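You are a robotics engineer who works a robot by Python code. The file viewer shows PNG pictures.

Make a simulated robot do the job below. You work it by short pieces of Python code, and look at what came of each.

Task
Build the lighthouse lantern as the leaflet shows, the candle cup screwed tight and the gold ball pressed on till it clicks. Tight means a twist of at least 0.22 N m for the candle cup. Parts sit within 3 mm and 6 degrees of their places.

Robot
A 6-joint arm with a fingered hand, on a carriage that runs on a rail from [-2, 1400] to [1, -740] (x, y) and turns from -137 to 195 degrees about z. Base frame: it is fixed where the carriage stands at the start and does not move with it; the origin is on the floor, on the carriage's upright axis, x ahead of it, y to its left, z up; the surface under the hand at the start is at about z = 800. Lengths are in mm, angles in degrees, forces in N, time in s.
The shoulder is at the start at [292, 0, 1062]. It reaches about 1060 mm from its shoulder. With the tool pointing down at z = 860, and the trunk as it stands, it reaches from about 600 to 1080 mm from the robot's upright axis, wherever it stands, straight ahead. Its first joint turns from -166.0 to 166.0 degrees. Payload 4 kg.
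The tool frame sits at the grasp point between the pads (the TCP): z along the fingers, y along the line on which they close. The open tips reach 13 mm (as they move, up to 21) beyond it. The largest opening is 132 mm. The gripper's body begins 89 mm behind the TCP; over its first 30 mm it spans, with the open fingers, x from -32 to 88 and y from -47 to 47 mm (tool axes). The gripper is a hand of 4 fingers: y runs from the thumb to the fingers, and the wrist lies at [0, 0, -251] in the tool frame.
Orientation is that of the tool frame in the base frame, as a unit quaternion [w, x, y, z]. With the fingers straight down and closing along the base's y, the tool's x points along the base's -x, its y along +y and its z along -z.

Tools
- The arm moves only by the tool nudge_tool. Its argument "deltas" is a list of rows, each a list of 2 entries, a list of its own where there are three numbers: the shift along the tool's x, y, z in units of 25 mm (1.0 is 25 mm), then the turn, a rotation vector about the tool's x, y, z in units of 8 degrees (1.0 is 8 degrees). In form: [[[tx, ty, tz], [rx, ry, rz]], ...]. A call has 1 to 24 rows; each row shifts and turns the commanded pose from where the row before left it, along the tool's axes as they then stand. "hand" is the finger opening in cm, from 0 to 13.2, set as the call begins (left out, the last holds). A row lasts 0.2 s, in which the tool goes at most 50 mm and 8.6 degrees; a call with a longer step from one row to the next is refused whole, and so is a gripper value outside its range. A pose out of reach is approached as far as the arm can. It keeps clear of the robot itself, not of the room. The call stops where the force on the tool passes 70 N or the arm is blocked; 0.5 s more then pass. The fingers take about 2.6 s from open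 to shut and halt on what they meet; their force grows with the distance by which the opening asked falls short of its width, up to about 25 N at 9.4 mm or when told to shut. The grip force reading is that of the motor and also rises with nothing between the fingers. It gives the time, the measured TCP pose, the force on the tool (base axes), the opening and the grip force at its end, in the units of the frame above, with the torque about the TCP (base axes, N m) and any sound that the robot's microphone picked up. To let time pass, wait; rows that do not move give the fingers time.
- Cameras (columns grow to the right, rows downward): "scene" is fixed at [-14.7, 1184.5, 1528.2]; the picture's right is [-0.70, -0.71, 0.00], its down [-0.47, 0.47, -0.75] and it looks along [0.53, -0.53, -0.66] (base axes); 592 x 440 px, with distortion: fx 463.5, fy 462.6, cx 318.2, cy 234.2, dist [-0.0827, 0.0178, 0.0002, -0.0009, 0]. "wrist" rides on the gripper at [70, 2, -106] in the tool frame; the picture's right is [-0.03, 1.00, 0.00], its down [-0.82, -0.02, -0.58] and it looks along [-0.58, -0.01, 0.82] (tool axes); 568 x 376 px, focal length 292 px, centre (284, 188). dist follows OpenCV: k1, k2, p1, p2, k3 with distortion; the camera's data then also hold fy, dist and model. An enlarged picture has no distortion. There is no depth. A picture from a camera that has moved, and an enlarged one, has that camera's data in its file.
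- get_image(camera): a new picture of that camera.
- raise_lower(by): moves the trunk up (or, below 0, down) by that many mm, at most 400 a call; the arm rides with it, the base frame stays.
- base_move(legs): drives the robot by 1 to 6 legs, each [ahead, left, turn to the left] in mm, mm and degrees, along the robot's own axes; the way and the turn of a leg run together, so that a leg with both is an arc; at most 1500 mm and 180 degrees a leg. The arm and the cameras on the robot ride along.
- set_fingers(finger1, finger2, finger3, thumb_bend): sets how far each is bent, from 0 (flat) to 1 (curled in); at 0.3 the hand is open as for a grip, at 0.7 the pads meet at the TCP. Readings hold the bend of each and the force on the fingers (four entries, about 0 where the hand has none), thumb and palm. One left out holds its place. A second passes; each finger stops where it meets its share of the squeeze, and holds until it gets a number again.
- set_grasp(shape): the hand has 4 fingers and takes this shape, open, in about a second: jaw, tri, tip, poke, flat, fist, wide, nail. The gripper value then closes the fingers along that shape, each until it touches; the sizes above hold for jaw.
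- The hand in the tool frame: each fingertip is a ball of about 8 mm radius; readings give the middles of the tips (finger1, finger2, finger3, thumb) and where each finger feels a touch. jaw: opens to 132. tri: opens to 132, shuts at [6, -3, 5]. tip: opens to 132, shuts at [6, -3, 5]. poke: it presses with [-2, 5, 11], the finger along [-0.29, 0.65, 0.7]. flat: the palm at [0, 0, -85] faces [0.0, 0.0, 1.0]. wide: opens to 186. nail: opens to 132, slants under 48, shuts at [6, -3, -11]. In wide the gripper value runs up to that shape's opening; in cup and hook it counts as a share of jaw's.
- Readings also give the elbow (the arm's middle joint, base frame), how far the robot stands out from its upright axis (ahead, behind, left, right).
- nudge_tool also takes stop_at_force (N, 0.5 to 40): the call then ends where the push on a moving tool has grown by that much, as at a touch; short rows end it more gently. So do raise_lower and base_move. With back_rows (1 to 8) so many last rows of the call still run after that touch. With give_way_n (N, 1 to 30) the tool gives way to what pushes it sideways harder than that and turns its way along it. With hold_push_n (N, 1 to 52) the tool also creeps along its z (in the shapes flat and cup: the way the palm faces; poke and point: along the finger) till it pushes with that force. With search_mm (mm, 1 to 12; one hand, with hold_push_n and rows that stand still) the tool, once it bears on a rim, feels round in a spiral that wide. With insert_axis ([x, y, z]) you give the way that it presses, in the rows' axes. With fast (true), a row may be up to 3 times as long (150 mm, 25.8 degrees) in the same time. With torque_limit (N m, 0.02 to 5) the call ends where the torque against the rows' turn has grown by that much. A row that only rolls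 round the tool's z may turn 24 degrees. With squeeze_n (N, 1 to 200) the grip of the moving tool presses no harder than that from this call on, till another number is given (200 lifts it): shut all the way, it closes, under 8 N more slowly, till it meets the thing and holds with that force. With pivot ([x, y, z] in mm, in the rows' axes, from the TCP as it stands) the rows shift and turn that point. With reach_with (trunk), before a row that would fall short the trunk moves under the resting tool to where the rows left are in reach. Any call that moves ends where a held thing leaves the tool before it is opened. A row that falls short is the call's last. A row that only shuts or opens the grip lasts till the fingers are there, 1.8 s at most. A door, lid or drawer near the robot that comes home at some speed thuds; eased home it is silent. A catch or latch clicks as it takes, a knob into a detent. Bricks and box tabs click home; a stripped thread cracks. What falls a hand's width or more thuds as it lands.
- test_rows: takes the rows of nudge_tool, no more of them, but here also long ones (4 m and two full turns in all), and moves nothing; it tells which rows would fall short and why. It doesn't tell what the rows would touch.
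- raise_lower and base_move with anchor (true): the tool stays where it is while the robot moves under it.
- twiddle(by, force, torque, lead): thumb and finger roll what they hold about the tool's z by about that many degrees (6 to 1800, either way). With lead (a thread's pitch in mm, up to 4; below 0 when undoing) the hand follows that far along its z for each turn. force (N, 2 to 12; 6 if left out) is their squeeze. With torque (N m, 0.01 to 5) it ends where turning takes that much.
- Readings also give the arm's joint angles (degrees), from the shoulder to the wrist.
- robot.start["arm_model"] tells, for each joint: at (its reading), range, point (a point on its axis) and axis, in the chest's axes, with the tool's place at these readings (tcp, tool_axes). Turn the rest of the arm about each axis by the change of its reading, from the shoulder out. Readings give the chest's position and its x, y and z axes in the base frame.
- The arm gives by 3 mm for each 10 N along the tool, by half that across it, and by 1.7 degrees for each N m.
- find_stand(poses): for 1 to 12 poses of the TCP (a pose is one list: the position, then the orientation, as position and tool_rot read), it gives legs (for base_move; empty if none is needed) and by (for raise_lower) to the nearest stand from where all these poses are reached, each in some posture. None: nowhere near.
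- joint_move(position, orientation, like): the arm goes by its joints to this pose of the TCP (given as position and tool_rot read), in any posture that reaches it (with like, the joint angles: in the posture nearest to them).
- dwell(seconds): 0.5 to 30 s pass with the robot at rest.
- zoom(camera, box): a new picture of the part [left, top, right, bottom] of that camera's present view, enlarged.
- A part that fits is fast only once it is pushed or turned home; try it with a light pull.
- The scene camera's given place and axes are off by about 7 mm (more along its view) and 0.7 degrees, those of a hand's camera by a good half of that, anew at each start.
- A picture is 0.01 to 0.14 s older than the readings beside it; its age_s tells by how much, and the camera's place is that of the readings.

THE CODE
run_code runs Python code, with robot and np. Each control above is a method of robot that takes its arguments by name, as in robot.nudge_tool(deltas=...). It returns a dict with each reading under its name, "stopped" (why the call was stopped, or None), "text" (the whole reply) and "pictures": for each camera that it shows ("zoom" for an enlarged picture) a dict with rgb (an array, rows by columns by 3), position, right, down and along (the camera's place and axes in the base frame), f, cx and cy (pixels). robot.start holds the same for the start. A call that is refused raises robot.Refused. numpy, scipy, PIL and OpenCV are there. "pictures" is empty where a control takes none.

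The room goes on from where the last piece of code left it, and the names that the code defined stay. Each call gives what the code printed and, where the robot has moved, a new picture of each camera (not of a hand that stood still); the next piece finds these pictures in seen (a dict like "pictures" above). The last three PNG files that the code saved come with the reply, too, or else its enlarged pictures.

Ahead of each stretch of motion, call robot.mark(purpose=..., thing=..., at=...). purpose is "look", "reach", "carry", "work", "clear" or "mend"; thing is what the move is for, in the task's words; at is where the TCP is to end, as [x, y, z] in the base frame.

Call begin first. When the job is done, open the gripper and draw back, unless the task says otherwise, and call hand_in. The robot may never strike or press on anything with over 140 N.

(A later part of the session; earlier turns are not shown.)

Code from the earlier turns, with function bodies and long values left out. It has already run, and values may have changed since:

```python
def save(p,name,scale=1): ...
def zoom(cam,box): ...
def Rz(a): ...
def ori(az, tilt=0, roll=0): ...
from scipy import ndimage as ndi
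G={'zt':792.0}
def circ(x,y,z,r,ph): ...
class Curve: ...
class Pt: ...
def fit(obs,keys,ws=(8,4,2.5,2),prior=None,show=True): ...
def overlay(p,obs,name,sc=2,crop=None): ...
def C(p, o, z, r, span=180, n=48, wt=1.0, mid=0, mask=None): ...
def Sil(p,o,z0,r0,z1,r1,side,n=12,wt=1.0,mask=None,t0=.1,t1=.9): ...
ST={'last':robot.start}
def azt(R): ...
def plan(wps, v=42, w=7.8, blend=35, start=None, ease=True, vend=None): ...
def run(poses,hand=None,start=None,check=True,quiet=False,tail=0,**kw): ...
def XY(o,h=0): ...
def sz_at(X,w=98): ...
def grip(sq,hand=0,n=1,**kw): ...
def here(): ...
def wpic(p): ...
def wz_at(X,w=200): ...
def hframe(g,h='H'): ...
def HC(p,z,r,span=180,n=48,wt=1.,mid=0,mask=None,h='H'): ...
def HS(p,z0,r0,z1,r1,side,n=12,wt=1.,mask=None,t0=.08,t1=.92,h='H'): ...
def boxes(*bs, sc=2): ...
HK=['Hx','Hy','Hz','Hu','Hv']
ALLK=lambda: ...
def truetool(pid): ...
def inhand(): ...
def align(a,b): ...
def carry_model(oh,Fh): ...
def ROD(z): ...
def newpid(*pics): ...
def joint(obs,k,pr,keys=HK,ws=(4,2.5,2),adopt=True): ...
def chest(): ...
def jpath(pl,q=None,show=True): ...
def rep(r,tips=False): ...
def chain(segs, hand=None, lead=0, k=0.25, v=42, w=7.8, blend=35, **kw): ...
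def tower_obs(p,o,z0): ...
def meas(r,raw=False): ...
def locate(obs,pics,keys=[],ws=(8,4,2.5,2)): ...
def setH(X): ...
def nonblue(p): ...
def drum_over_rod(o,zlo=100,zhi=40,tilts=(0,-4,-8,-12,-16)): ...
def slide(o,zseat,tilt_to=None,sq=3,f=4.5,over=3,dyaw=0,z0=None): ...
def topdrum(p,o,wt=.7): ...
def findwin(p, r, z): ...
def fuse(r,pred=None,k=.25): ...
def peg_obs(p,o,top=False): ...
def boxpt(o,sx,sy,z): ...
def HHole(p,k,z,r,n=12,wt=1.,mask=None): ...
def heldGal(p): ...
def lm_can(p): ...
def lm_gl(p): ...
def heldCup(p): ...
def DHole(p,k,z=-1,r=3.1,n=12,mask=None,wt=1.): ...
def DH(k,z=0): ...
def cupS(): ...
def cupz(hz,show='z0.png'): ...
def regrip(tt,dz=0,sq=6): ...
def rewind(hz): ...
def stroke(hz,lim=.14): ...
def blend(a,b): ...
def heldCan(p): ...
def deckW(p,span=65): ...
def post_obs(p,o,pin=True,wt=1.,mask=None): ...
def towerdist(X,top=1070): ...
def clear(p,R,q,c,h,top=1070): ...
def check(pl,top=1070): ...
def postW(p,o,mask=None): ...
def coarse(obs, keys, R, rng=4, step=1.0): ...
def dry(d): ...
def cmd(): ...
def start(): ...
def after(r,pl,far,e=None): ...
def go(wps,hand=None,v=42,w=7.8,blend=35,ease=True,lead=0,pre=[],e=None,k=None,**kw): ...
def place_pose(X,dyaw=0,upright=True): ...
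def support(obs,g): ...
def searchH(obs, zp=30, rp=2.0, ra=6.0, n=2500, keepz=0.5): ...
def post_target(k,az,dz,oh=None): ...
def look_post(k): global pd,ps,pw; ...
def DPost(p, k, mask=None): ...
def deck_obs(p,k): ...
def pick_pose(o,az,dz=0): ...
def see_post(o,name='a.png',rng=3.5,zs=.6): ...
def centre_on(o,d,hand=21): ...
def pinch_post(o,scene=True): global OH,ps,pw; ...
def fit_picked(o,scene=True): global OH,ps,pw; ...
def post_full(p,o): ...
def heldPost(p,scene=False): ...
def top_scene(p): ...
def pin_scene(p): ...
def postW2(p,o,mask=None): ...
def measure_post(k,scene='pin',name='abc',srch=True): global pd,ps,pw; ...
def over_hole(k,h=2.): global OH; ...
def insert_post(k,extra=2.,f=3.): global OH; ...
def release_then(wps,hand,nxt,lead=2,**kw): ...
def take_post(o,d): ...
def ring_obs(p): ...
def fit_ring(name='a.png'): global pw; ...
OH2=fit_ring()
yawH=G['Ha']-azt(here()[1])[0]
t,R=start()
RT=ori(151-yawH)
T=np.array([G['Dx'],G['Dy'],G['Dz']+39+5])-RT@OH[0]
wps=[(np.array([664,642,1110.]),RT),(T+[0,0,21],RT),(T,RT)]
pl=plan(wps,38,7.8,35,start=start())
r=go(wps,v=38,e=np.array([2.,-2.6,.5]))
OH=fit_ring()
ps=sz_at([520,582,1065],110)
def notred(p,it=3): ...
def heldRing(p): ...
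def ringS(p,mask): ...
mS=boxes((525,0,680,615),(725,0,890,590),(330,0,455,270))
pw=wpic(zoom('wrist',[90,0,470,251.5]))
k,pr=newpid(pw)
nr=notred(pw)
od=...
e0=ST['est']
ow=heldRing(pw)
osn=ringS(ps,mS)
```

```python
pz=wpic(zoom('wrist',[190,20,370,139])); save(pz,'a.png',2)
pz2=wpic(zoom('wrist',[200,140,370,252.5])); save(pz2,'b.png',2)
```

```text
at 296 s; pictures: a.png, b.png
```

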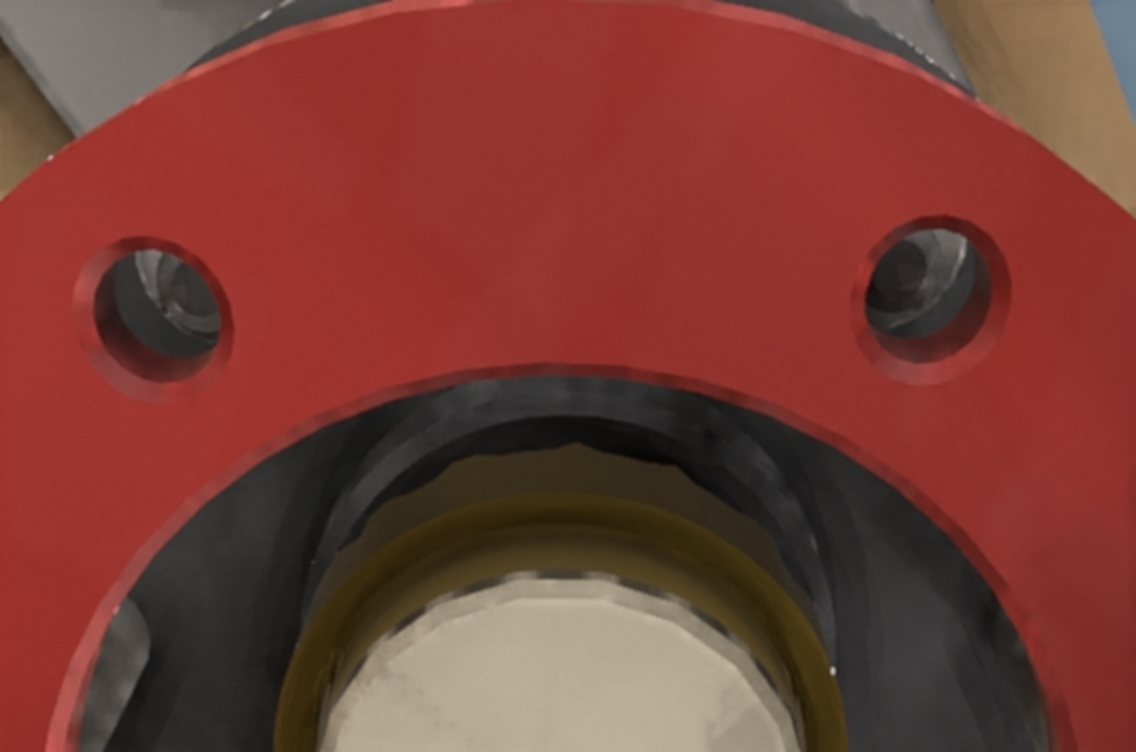

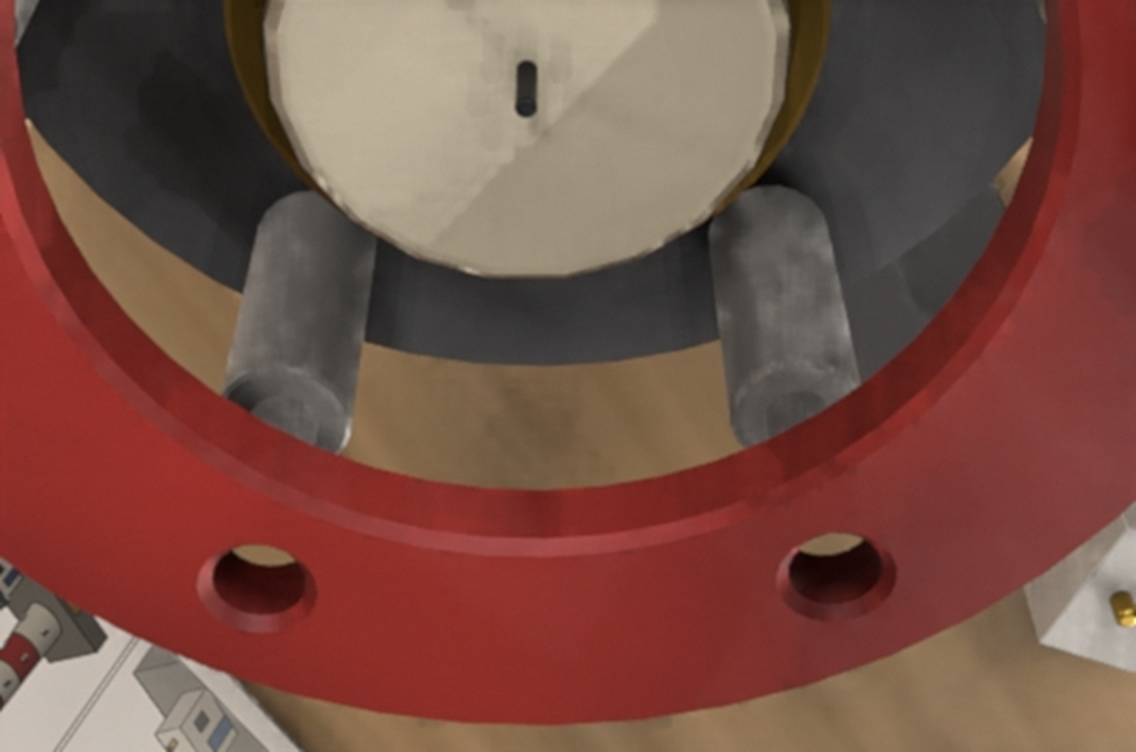

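```python
def heldRing(p):
    m=nonblue(p); h=G['ringh']
    return [HC(p,h-.5,56,n=70,span=110,mid=180,mask=m),HC(p,0.5,56,n=20,span=28,mask=m)]+[HHole(p,k,h,4.7,n=16,mask=m,wt=.6) for k in range(6)]+[HHole(p,k,h-1,3.7,n=16,mask=m) for k in range(6)]
def ringS(p,mask):
    h=G['ringh']
    return [HC(p,h-.5,56,n=60,span=85,mid=180,mask=mask),HC(p,0.5,56,n=60,span=85,mask=mask)]+[HHole(p,k,h,4.7,n=16,mask=mask) for k in range(6)]
pz['pid']=k; pz2['pid']=k
for i in range(6): G[f'{k}_{i}']=0.
fit(od,list(pr),ws=(3,2),prior=pr)
pts=[Pt(pz,lambda g:DH(3,39),(196,291),2.),Pt(pz,lambda g:DH(2,39),(897,276),2.)]
oz=[HHole(pz,j,G['ringh']-1,3.7,n=24) for j in(1,2)]+[HHole(pz2,j,G['ringh']-1,3.7,n=16) for j in(4,5)]+DPost(pz2,5,notred(pz2))+DPost(pz2,0,notred(pz2))
ow=heldRing(pw); osn=ringS(ps,mS); D0=np.array([G['Dx'],G['Dy'],G['Dz']+39])
fit(od+ow+oz+pts,HK+['Ha']+list(pr),ws=(5,3,2),prior=pr); print('wrist only',hframe(G)[0]-D0); overlay(pz,oz+pts,'a.png')
fit(od+ow+oz+pts+osn,HK+['Ha']+list(pr),ws=(3,2),prior=pr); print('both',hframe(G)[0]-D0); overlay(ps,osn,'b.png')
```

```text
v64_0=-0.77(0.33) v64_1=-0.44(0.34) v64_2=0.03(0.27) v64_3=0.03(0.11) v64_4=0.05(0.12) v64_5=-0.04(0.09) | med res 0.22
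Hx=519.09(0.06) Hy=580.69(0.05) Hz=1074.05(0.13) Hu=0.21(0.12) Hv=-0.23(0.08) Ha=151.43(0.05) v64_0=-0.24(0.24) v64_1=-0.80(0.16) v64_2=1.02(0.16) v64_3=-0.01(0.06) v64_4=0.25(0.10) v64_5=0.05(0.04) | med res 0.25
wrist only [-0.97 -1.1   5.89]
Hx=519.35(0.05) Hy=581.20(0.06) Hz=1073.39(0.07) Hu=0.19(0.09) Hv=-0.03(0.08) Ha=151.45(0.05) v64_0=0.07(0.20) v64_1=0.15(0.21) v64_2=0.71(0.14) v64_3=-0.25(0.08) v64_4=0.28(0.08) v64_5=0.07(0.05) | med res 0.31
both [-0.71 -0.59  5.23]
at 296 s; pictures: a.png, b.png
```

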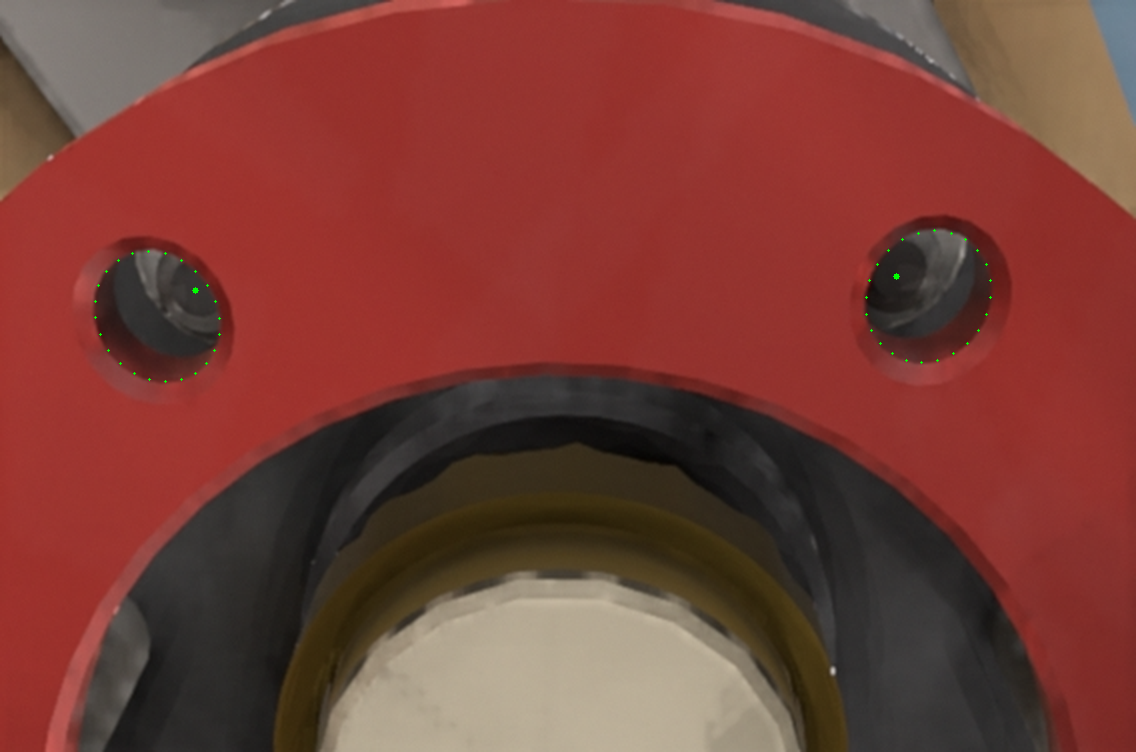

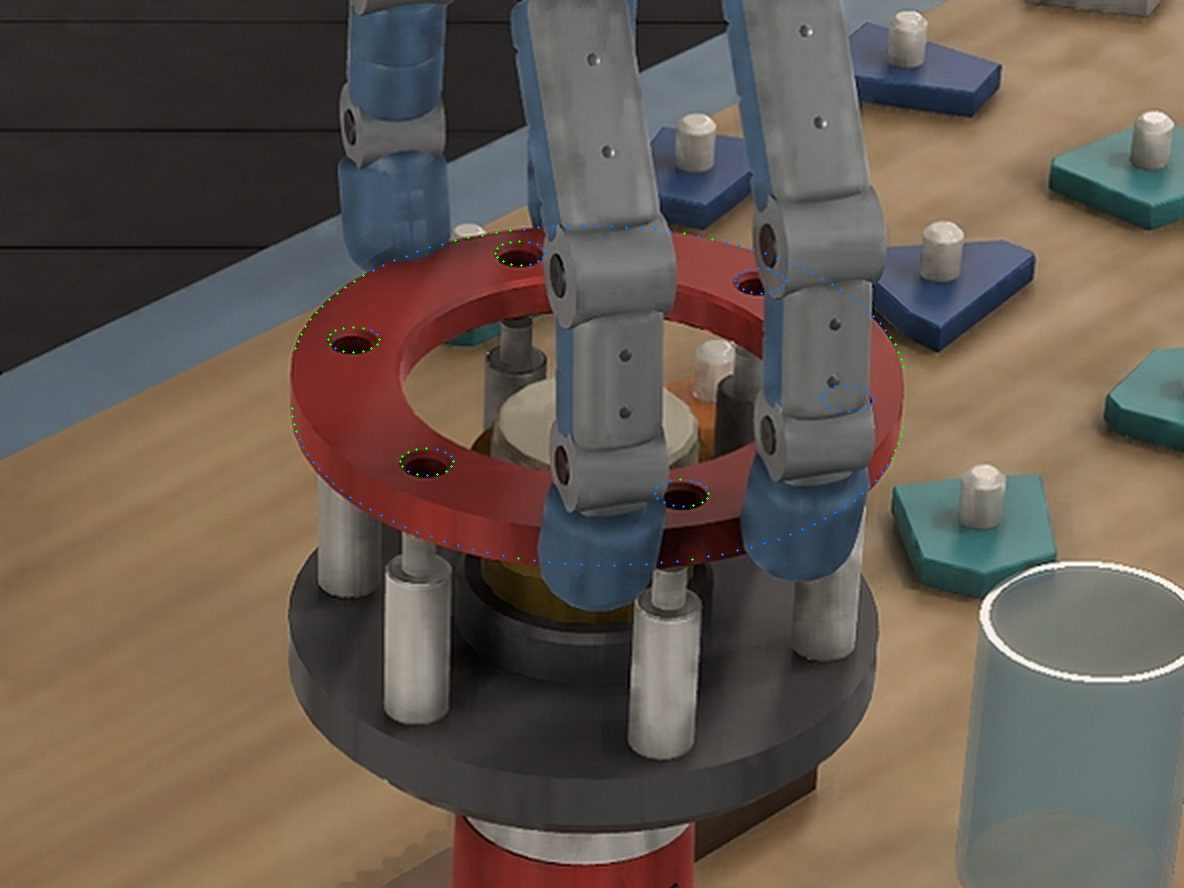

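```python
ST['est']=truetool(k); t,R=start(); d=np.array([.8,.6,-5.3]); R1=Rz(-.4)@R
P_=[t+[d[0],d[1],-2],t+d+[0,0,1],t+d+[0,0,-1.5],t+d+[0,0,-4.5],t+d+[0,0,-7.5],t+d+[0,0,-9.3],t+d+[0,0,-10.8]]
pl=[(p,R1) for p in P_]; e=t-ST['cmd'][0]; r=run(pl,start=(t,R),stop_at_force=3.); after(r,pl,False,e); print('est',ST['est'][0],'planned seat',t[2]+d[2]-9)
ps=sz_at([520,582,1060],110); save(ps,'c.png',2); pw=wpic(zoom('wrist',[90,0,470,251.5])); save(pw,'a.png',2)
```

```text
t 298.4 p [ 518.2  585.  1074.7] ori [60.77 -0.06 -0.1 ] F [1.1, -0.3, -0.3] T [0.01, 0.0, 0.0] w 94.1 ff [8.9, 9.0, 9.4, 0.0, 9.0, 0.0] q [  72.6   10.2  107.2   -0.2   62.6 -144. ] ["stopped in row 7: the force on the tool changed by as much as was asked; the commanded pose now lies on the row's line, as far along as the tool got"]
est [ 519.86  582.34 1074.58] planned seat 1074.8046002789113
at 298 s; pictures: scene, wrist, c.png, a.png
```

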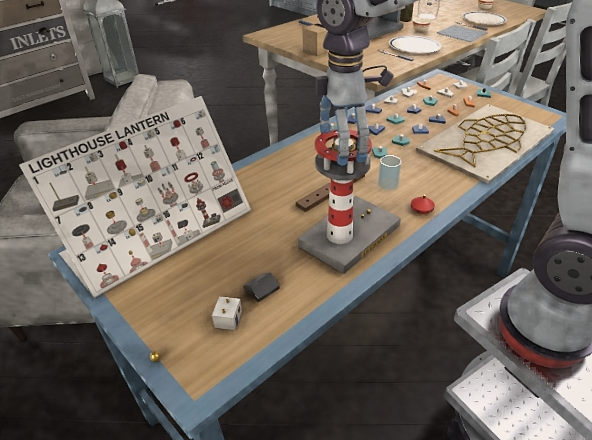

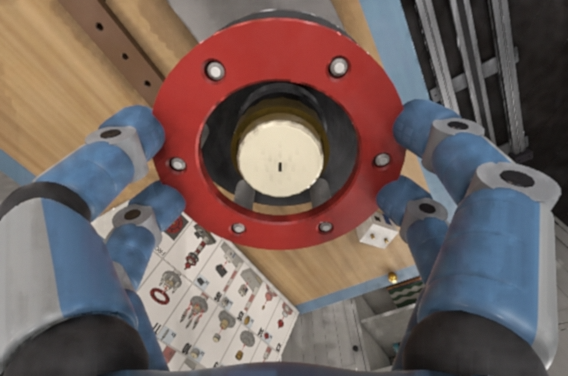

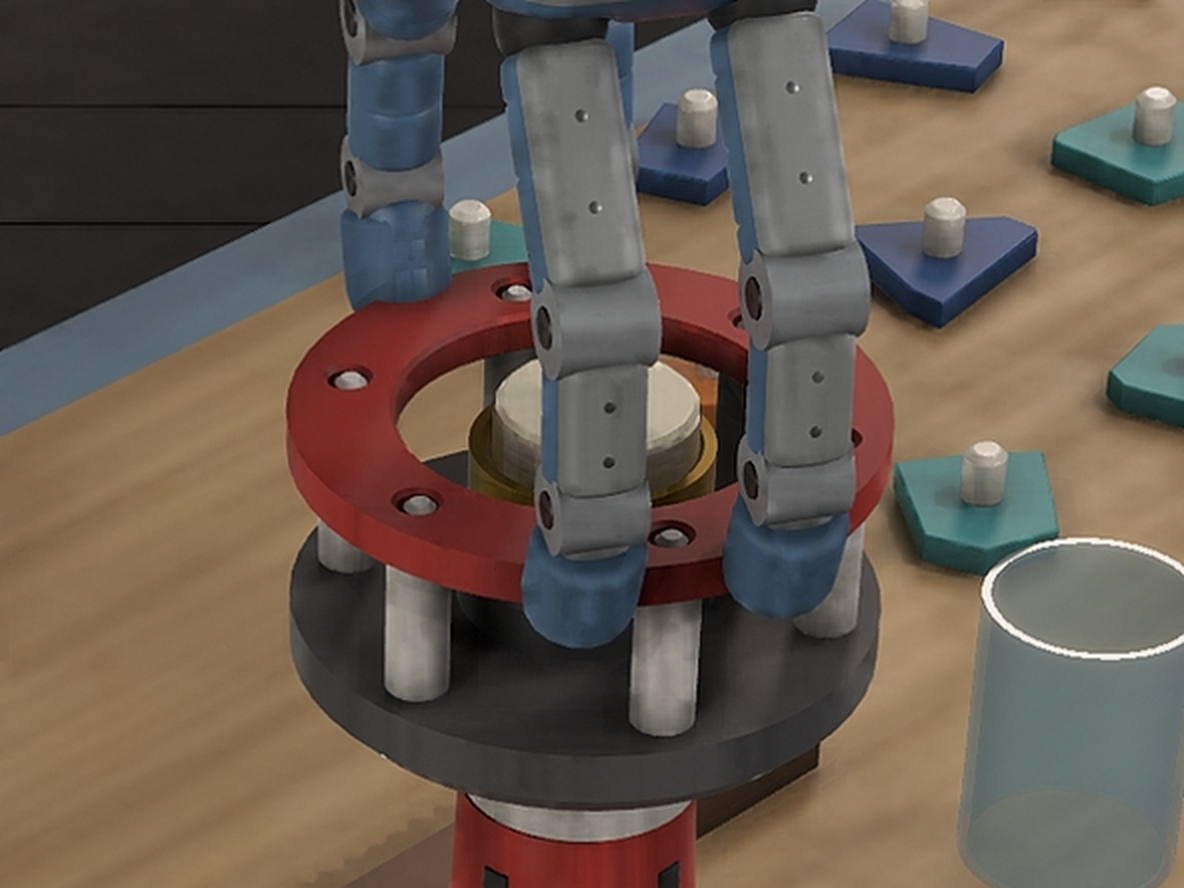

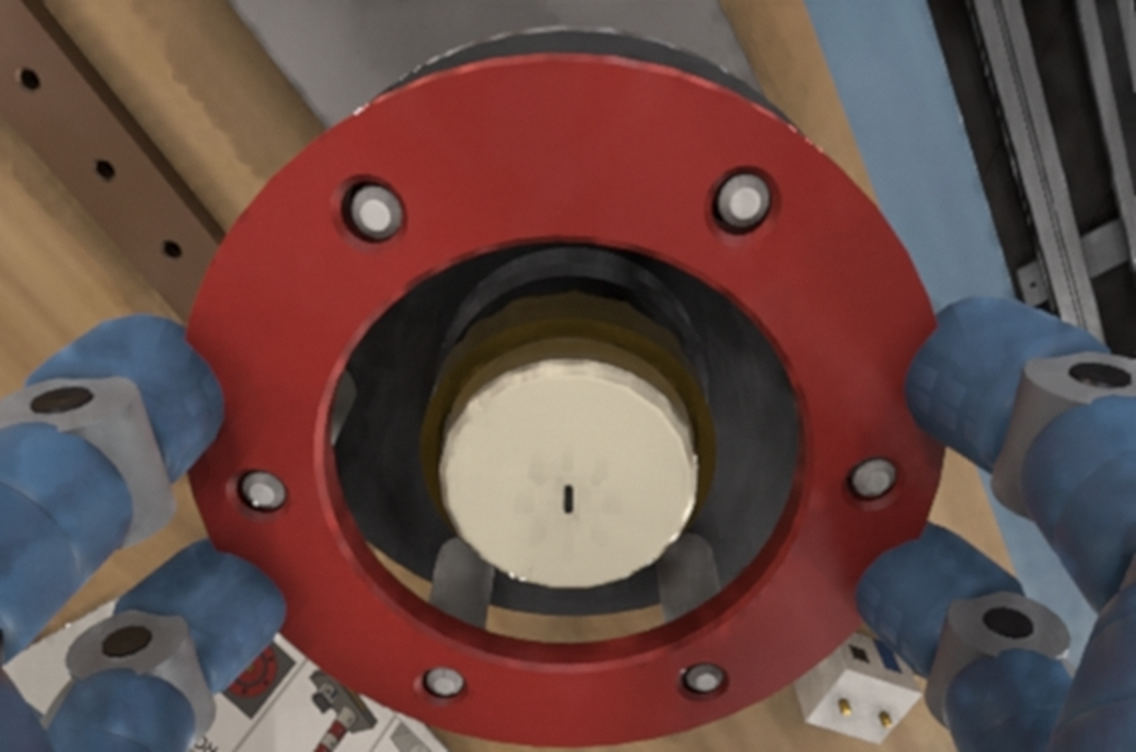

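```python
setH([520.06,581.8,G['Dz']+30]); mS=boxes((510,0,665,650),(715,0,875,620),(330,0,455,310)); osn=ringS(ps,mS); fit(osn,HK+['Ha'],ws=(6,3,2))
pg=sz_at(XY('gl',38),70)
def glassS(p): return [C(p,'gl','zt+glh','glr',span=85,mid=180,n=30),C(p,'gl','zt','glr',span=75,n=24),C(p,'gl','zt+glh','glri',span=75,n=24,wt=.5)]+[Sil(p,'gl','zt','glr','zt+glh','glr',s,n=14) for s in(-1,1)]
ob=glassS(pg); fit(ob,['glx','gly','glr','glh','glri'],ws=(5,3,2)); overlay(pg,ob,'a.png')
t,R=start(); RT=ori(20); T=XY('gl',75-12+5+4)
wps=[(t+[0,0,38],R),(np.array([570,420,1090.]),ori(38)),(T+[-2,4,70],RT),(T,RT)]
pl=plan(wps,42,7.8,35,start=start()); cl=check(pl); print(T,[p.round(0) for p,_ in pl])
```

```text
Hx=519.56(0.58) Hy=582.98(0.62) Hz=1061.31(0.48) Hu=-0.02(0.09) Hv=0.53(0.10) Ha=150.57(0.12) | med res 0.30
glx=594.67(0.07) gly=307.24(0.10) glr=28.00(0.04) glh=74.70(0.11) glri=25.58(0.15) | med res 0.12
end [ 102.   38.   97.    0.   45. -133.    0.] min|J6| 45.0 J5 -0.0 0.0 J7 -145.0 -132.0 max step [5. 4. 2. 0. 4. 2.] err 0.0 rows 13
   clearance forearm,wrist,hand [179. 131.  44.] at rows [12  0  0]
[594.67 307.24 870.83] [array([ 520.,  582., 1095.]), array([ 526.,  561., 1110.]), array([ 538.,  523., 1104.]), array([ 550.,  485., 1099.]), array([ 562.,  447., 1093.]), array([ 571.,  414., 1078.]), array([ 576.,  389., 1048.]), array([ 581.,  366., 1015.]), array([586., 342., 983.]), array([591., 320., 950.]), array([593., 310., 913.]), array([594., 308., 885.]), array([595., 307., 871.])]
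at 298 s; pictures: a.png
```

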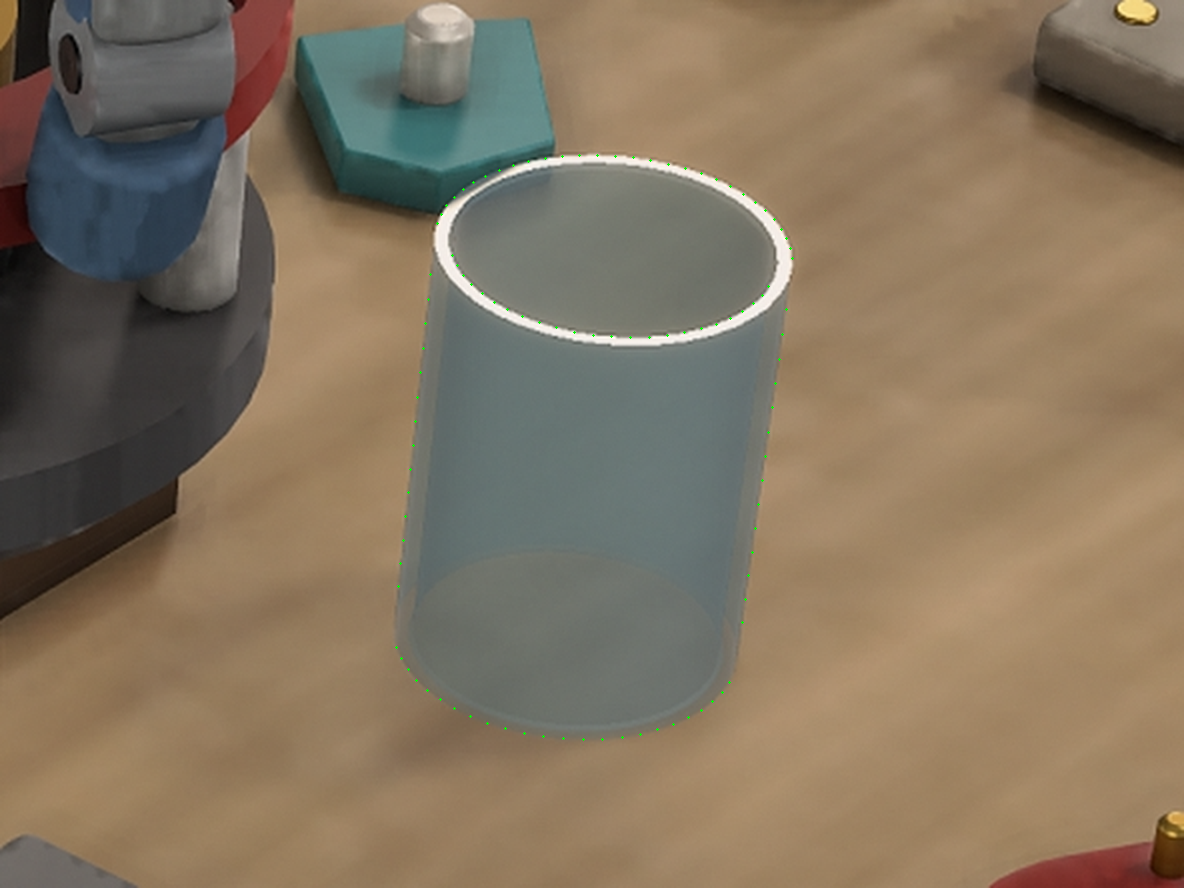

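```python
GZ=75-12+5
T=XY('gl',GZ+26); wps=[(t+[0,0,38],R),(np.array([570,420,1090.]),ori(38)),(T+[-2,4,50],RT),(T,RT)]
r=release_then(wps,120,dict(was='ring',purpose='reach',thing='glass',at=list(XY('gl',GZ))),e=np.array([1.5,-1.2,1.]))
ps=sz_at([520,582,1060],98); setH([520.06,581.8,G['Dz']+30]); osn=ringS(ps,None); fit(osn,HK+['Ha'],ws=(6,3,2),prior={'Hx':(520.06,.5),'Hy':(581.8,.5)}); overlay(ps,osn,'c.png')
pw=wz_at(XY('gl',50),300); 
def glassW(p): m=nonblue_f(p); return [C(p,'gl','zt+glh','glr',span=110,mid=180,n=40),C(p,'gl','zt','glr',span=60,n=20),C(p,'gl','zt+glh','glri',n=48,wt=.6)]+[Sil(p,'gl','zt','glr','zt+glh','glr',s,n=14) for s in(-1,1)]
nonblue_f=lambda p:None
ob=glassW(pw); k,pr=newpid(pw)
for i in range(3): pr[f'{k}_{i}']=(0,3)
coarse(ob,[k+'_0',k+'_1'],None,3,.5); fit(ob,list(pr),ws=(5,3,2),prior=pr); ST['est']=truetool(k); overlay(pw,ob,'a.png'); t,R=here(); print('glass in tool',R.T@(XY('gl',0)-t),'est-cmd',t-ST['cmd'][0])
```

```text
opened 119.7 300.0
t 303.1 p [592.9 307.6 890.8] ori [20.15  0.25  0.07] F [0.3, 0.9, -0.5] T [0.04, 0.03, 0.0] w 119.7 ff [0.1, 0.0, 0.1, 0.1, 0.0, 0.0] q [ 101.8   36.1   97.2    0.2   46.6 -133. ] []
  est [594.99 307.3  892.85] [19.99 -0.   -0.01] reading-cmd [-0.59 -0.9  -1.05]
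Hx=519.94(0.26) Hy=582.58(0.29) Hz=1060.02(0.23) Hu=-0.29(0.05) Hv=0.31(0.05) Ha=150.60(0.08) | med res 0.26
v65_0=-0.29(0.22) v65_1=-1.25(0.23) v65_2=-0.59(0.11) v65_3=0.18(0.07) v65_4=-0.08(0.07) v65_5=-0.00(0.12) | med res 0.22
glass in tool [ 0.1   0.65 93.6 ] est-cmd [ 1.36 -2.12  0.58]
at 303 s; pictures: scene, wrist, c.png, a.png
```

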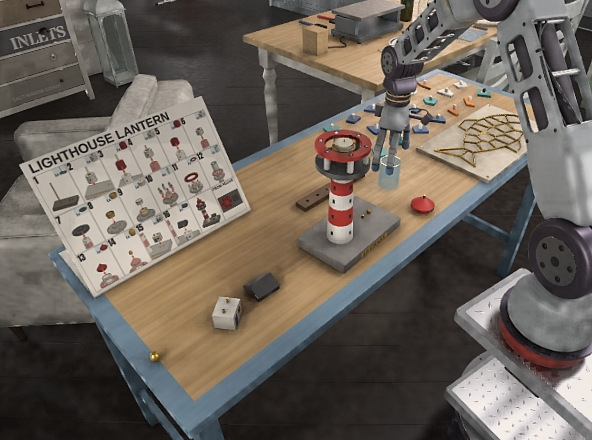

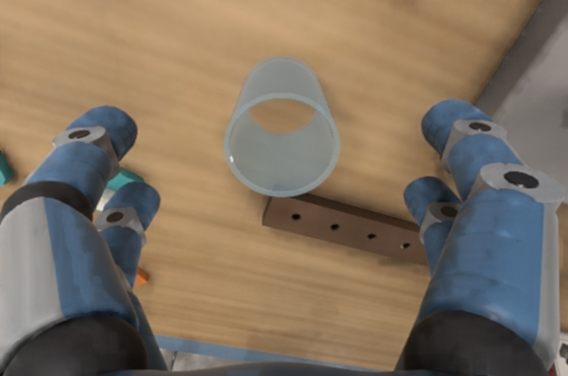

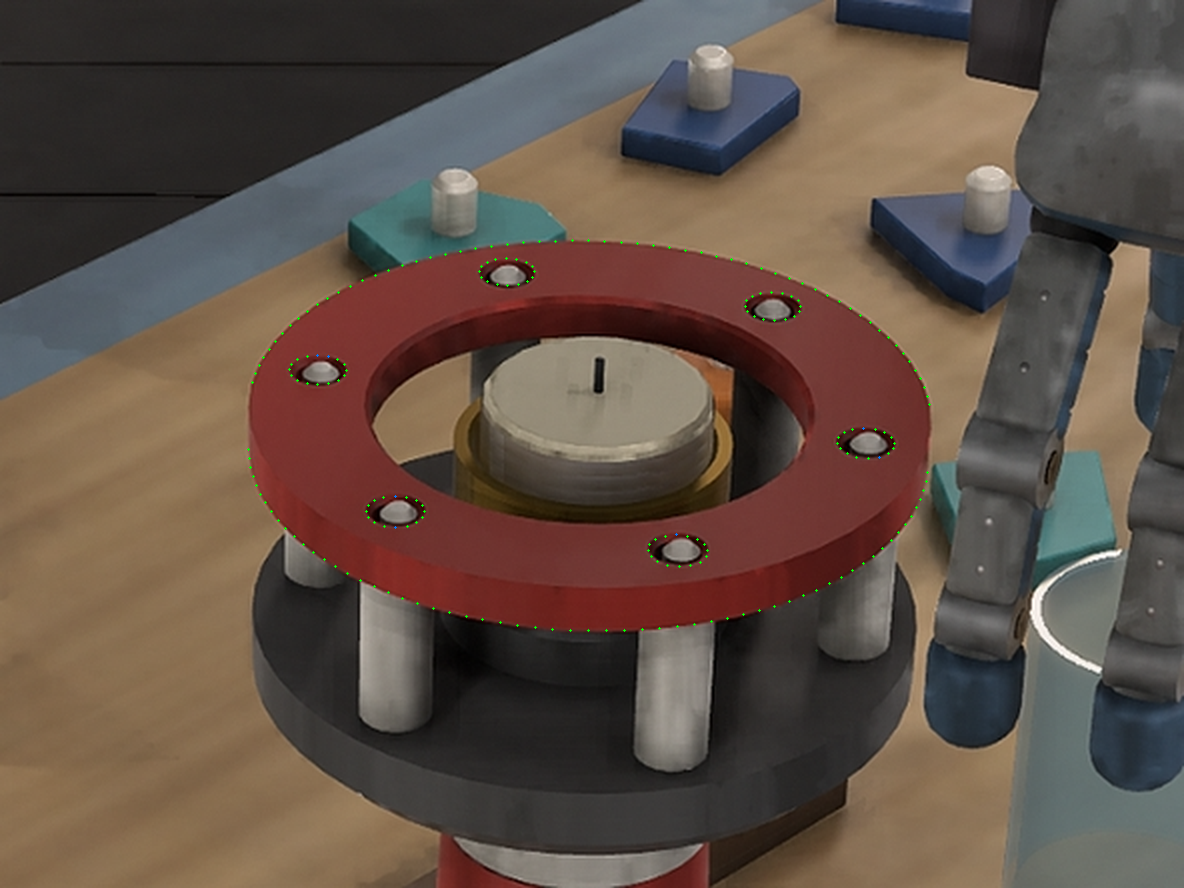

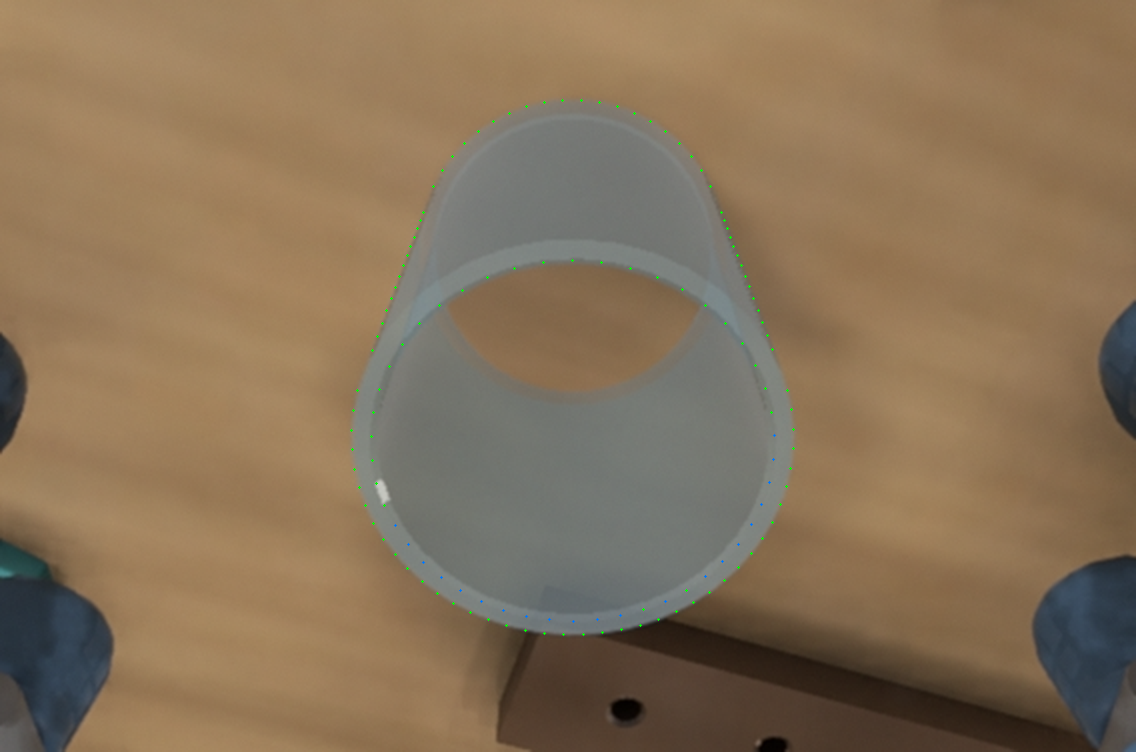

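```python
t,R=start(); r=go([(XY('gl',GZ),R)],hand=62,v=6,ease=True)
r=grip(8); ST['cmd']=cmd()
def heldGl(p,scene=False,mask=None):
    m=mask or fingers(p); h=G['glh']
    return [HC(p,h,28,span=110 if not scene else 85,mid=180,n=40,mask=m),HC(p,0,28,span=60 if not scene else 75,n=24,mask=m)]+[HS(p,0,28,h,28,s,n=16,mask=m,t0=.03,t1=.95) for s in(-1,1)]+([] if scene else [HC(p,h,25.5,n=20,span=50,wt=.6,mask=m),HC(p,0,25.5,span=50,mid=180,n=16,wt=.5,mask=m)])
def fingers(p,it=4):
    a=p['rgb'].astype(float); m=(a[...,2]>1.45*a[...,0])&(a[...,2]>a[...,1]*1.15); m=ndi.binary_dilation(ndi.binary_opening(m,iterations=2),iterations=it)
    def f(uv):
        i=np.clip(uv[:,1].astype(int),0,m.shape[0]-1); j=np.clip(uv[:,0].astype(int),0,m.shape[1]-1); return ~m[i,j]
    return f
setH(XY('gl',0)); pw=wz_at(XY('gl',50),320); ob=heldGl(pw); fit(ob,HK,ws=(6,3,2)); overlay(pw,ob,'a.png'); OH=inhand(); print(OH[0],OH[1][:,2])
```

```text
t 304.8 p [592.1 309.6 866. ] ori [20.39  0.13  0.09] F [-0.2, -0.3, 0.5] T [-0.01, 0.0, -0.01] w 58.9 ff [0.0, 0.0, 0.0, 0.0, 0.0, 0.0] q [ 101.8   38.1   98.3    0.2   43.6 -132.9] []
  est [594.67 307.24 866.83] [19.98 -0.   -0.01] reading-cmd [-0.71  0.56 -0.77]
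t 306.2 p [592.2 309.6 866. ] ori [20.39  0.13  0.09] F [-0.6, -0.1, -0.2] T [-0.02, 0.0, 0.0] w 41.1 ff [4.8, 4.2, 4.4, 0.0, 4.8, 0.0] q [ 101.8   38.1   98.3    0.2   43.6 -132.9] ['mean force: [0.11, -0.33, -0.2]']
  tips [[17.9, 28.6, 5.5], [-17.8, 27.6, 5.4], [-18.2, -28.3, 5.2], [19.5, -28.3, 4.5]] touch [[15.0, 23.2, 4.4], [-16.1, 21.5, 5.2], [-15.4, -23.6, 4.7], [16.0, -23.3, 4.7]]
Hx=595.51(0.06) Hy=307.28(0.07) Hz=798.81(0.10) Hu=0.08(0.06) Hv=0.34(0.07) | med res 0.24
[-0.81 -0.23 68.02] [-0.  0. -1.]
at 306 s; pictures: scene, wrist, a.png
```

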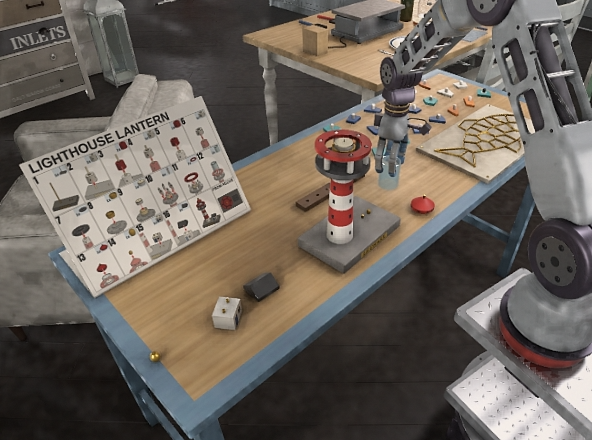

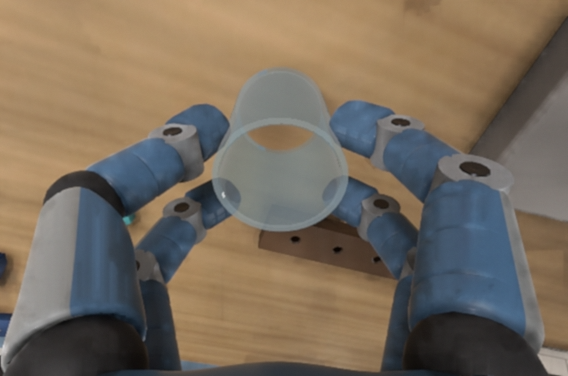

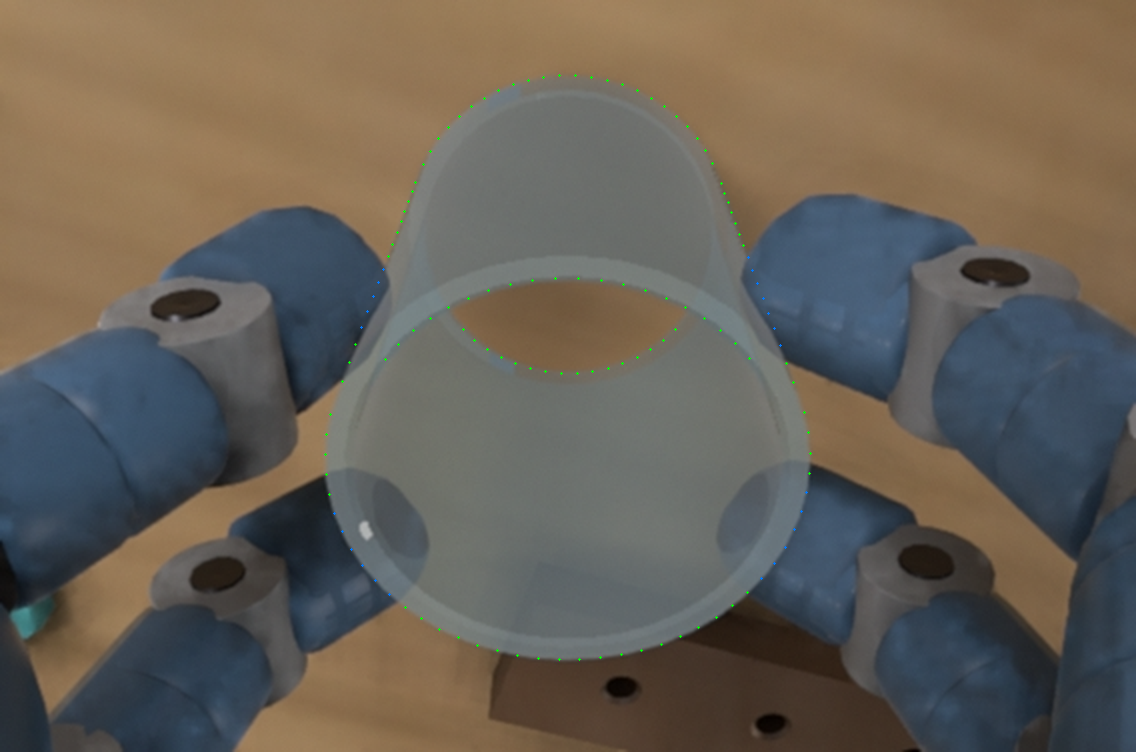

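```python
AX=np.array([519.95,581.65])
t,R=start(); RT=ori(20); T=np.r_[AX,1073]-RT@OH[0]
wps=[(t+[0,3,60],R),(np.array([552,465,1160.]),RT),(T+[0,0,22],RT),(T,RT)]
pl=plan(wps,40,7.8,35,start=start()); cl=check(pl); print(T,[p.round(0) for p,_ in pl])
assert all(p[2]-68>1080 for p,_ in pl if 5<np.hypot(p[0]-520,p[1]-582)<100)
robot.mark(purpose='carry',thing='glass',at=list(np.r_[AX,G['Dz']+68]))
r=go(wps,v=40,e=np.array([1.6,-1.8,.3])); print(r['fingertips'],r['touch'])
carry_model(*OH); pw=wpic(zoom('wrist',[120,0,450,218.5])); save(pw,'a.png',2); ps=sz_at([520,582,1085],110); save(ps,'c.png',2)
```

```text
end [  73.    8.  100.    0.   72. -104.    0.] min|J6| 46.0 J5 -0.0 0.0 J7 -132.0 -104.0 max step [5. 4. 2. 0. 4. 5.] err 0.0 rows 14
   clearance forearm,wrist,hand [184. 146.  63.] at rows [0 4 6]
[ 519.11  581.59 1141.02] [array([595., 308., 886.]), array([594., 313., 924.]), array([589., 330., 957.]), array([583., 352., 989.]), array([ 577.,  373., 1021.]), array([ 572.,  394., 1053.]), array([ 566.,  415., 1085.]), array([ 560.,  436., 1117.]), array([ 554.,  459., 1146.]), array([ 545.,  489., 1160.]), array([ 535.,  526., 1162.]), array([ 524.,  564., 1163.]), array([ 519.,  581., 1154.]), array([ 519.,  582., 1141.])]
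t 309.4 p [ 516.6  582.7 1138.3] ori [20.15  0.02  0.11] F [-0.7, 0.2, -0.4] T [-0.01, 0.0, 0.01] w 41.0 ff [6.8, 6.5, 6.3, 0.0, 6.7, 0.0] q [  72.9    7.5  100.2    0.    72.2 -103.9] []
  est [ 519.74  580.93 1140.73] [19.98 -0.   -0.01] reading-cmd [-1.54 -0.03 -2.13]
[[17.9, 28.6, 5.5], [-17.2, 27.8, 5.2], [-18.0, -26.7, 5.5], [19.5, -28.3, 4.5]] [[14.7, 23.4, 4.8], [-16.1, 23.1, 4.8], [-15.0, -22.4, 5.1], [16.5, -23.1, 5.0]]
at 309 s; pictures: scene, wrist, a.png, c.png
```

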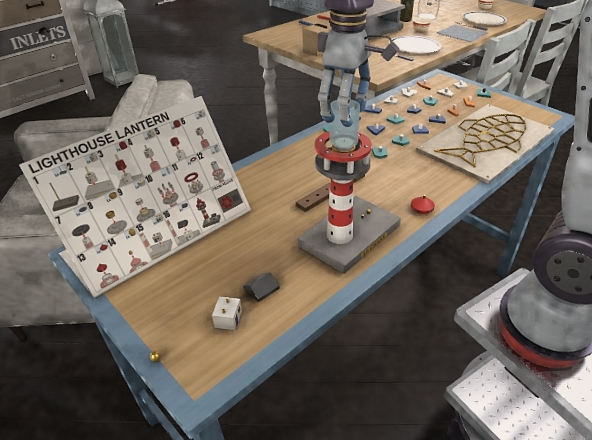

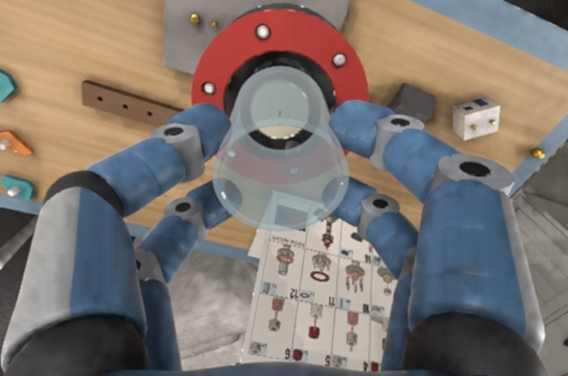

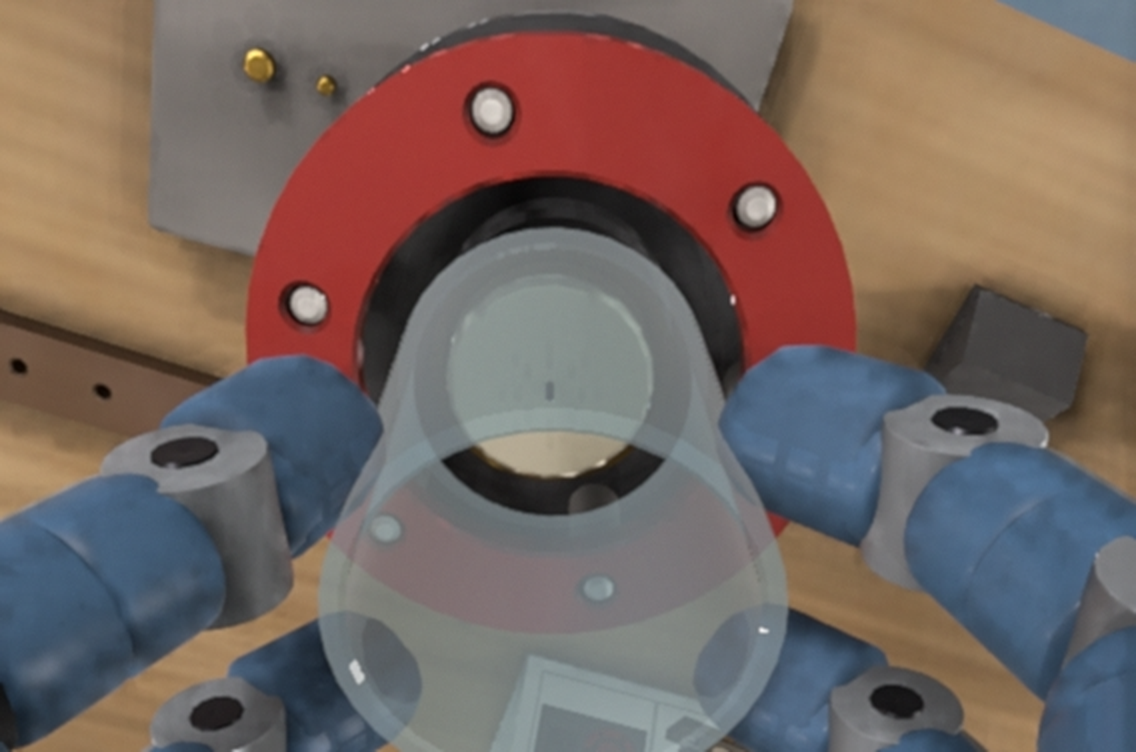

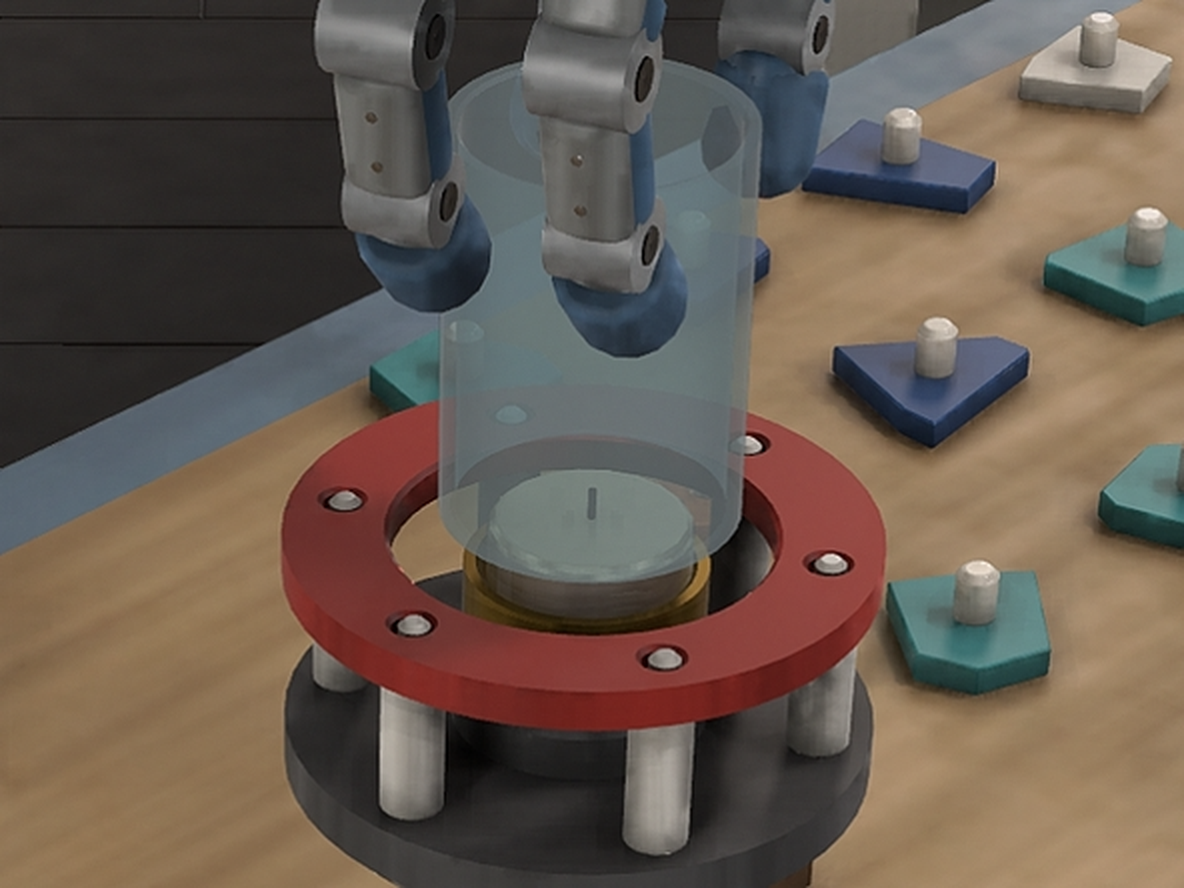

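```python
G.update(Rx=520.06,Ry=582.2,Rz=1059.6)
def PinTop(p,k,r=2.8,z=38,n=10,mask=None,wt=1.):
    def fn(g,c,t):
        X=DH(k,z); return circ(X[0],X[1],X[2],r,t)
    return Curve(p,fn,np.linspace(0,360,n,endpoint=False),wt,mask)
pw=wpic(zoom('wrist',[100,0,470,245])); k,pr=newpid(pw); fm=fingers(pw)
for i in range(3): pr[f'{k}_{i}']=(0,3)
pr.update(Rx=(520.06,.4),Ry=(582.2,.4))
od=[C(pw,'R','Rz+7.5',56,n=30,span=25,mid=s*52,mask=fm) for s in(-1,1)]+[C(pw,'D','Dz-10',56,n=14,span=18)]+[PinTop(pw,j,n=14) for j in(1,2,3)]
fit(od,list(pr),ws=(8,4,2),prior=pr)
e0=ST['est']; ST['est']=truetool(k); carry_model(*OH); ST['est']=e0
ow=heldGl(pw); osn=heldGl(ps,True,boxes((300,0,500,320),(510,0,700,360),(700,0,840,60)))
fit(od+ow,HK+list(pr),ws=(5,3,2),prior=pr); print('wrist only',hframe(G)[0][:2]-AX)
fit(od+ow+osn,HK+list(pr),ws=(5,3,2),prior=pr); print('both',hframe(G)[0][:2]-AX)
overlay(pw,od+ow,'a.png'); overlay(ps,osn+[C(ps,'K','Kz-.4',23,span=100,n=30)],'b.png')
```

```text
v66_0=-0.65(0.39) v66_1=0.37(0.43) v66_2=1.25(0.27) v66_3=-0.04(0.12) v66_4=0.05(0.11) v66_5=0.22(0.13) Rx=520.57(0.12) Ry=581.59(0.12) | med res 0.34
Hx=519.09(0.13) Hy=581.34(0.13) Hz=1074.02(0.31) Hu=0.79(0.13) Hv=0.70(0.14) v66_0=-0.64(0.40) v66_1=0.36(0.42) v66_2=1.25(0.27) v66_3=-0.04(0.12) v66_4=0.05(0.11) v66_5=0.22(0.13) Rx=520.57(0.12) Ry=581.59(0.12) | med res 0.23
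wrist only [-0.86 -0.31]
Hx=519.23(0.10) Hy=581.56(0.11) Hz=1073.39(0.11) Hu=0.71(0.11) Hv=0.66(0.13) v66_0=-0.61(0.29) v66_1=0.49(0.40) v66_2=0.70(0.13) v66_3=-0.07(0.11) v66_4=0.03(0.08) v66_5=0.32(0.13) Rx=520.68(0.10) Ry=581.76(0.11) | med res 0.27
both [-0.72 -0.09]
at 309 s; pictures: a.png, b.png
```

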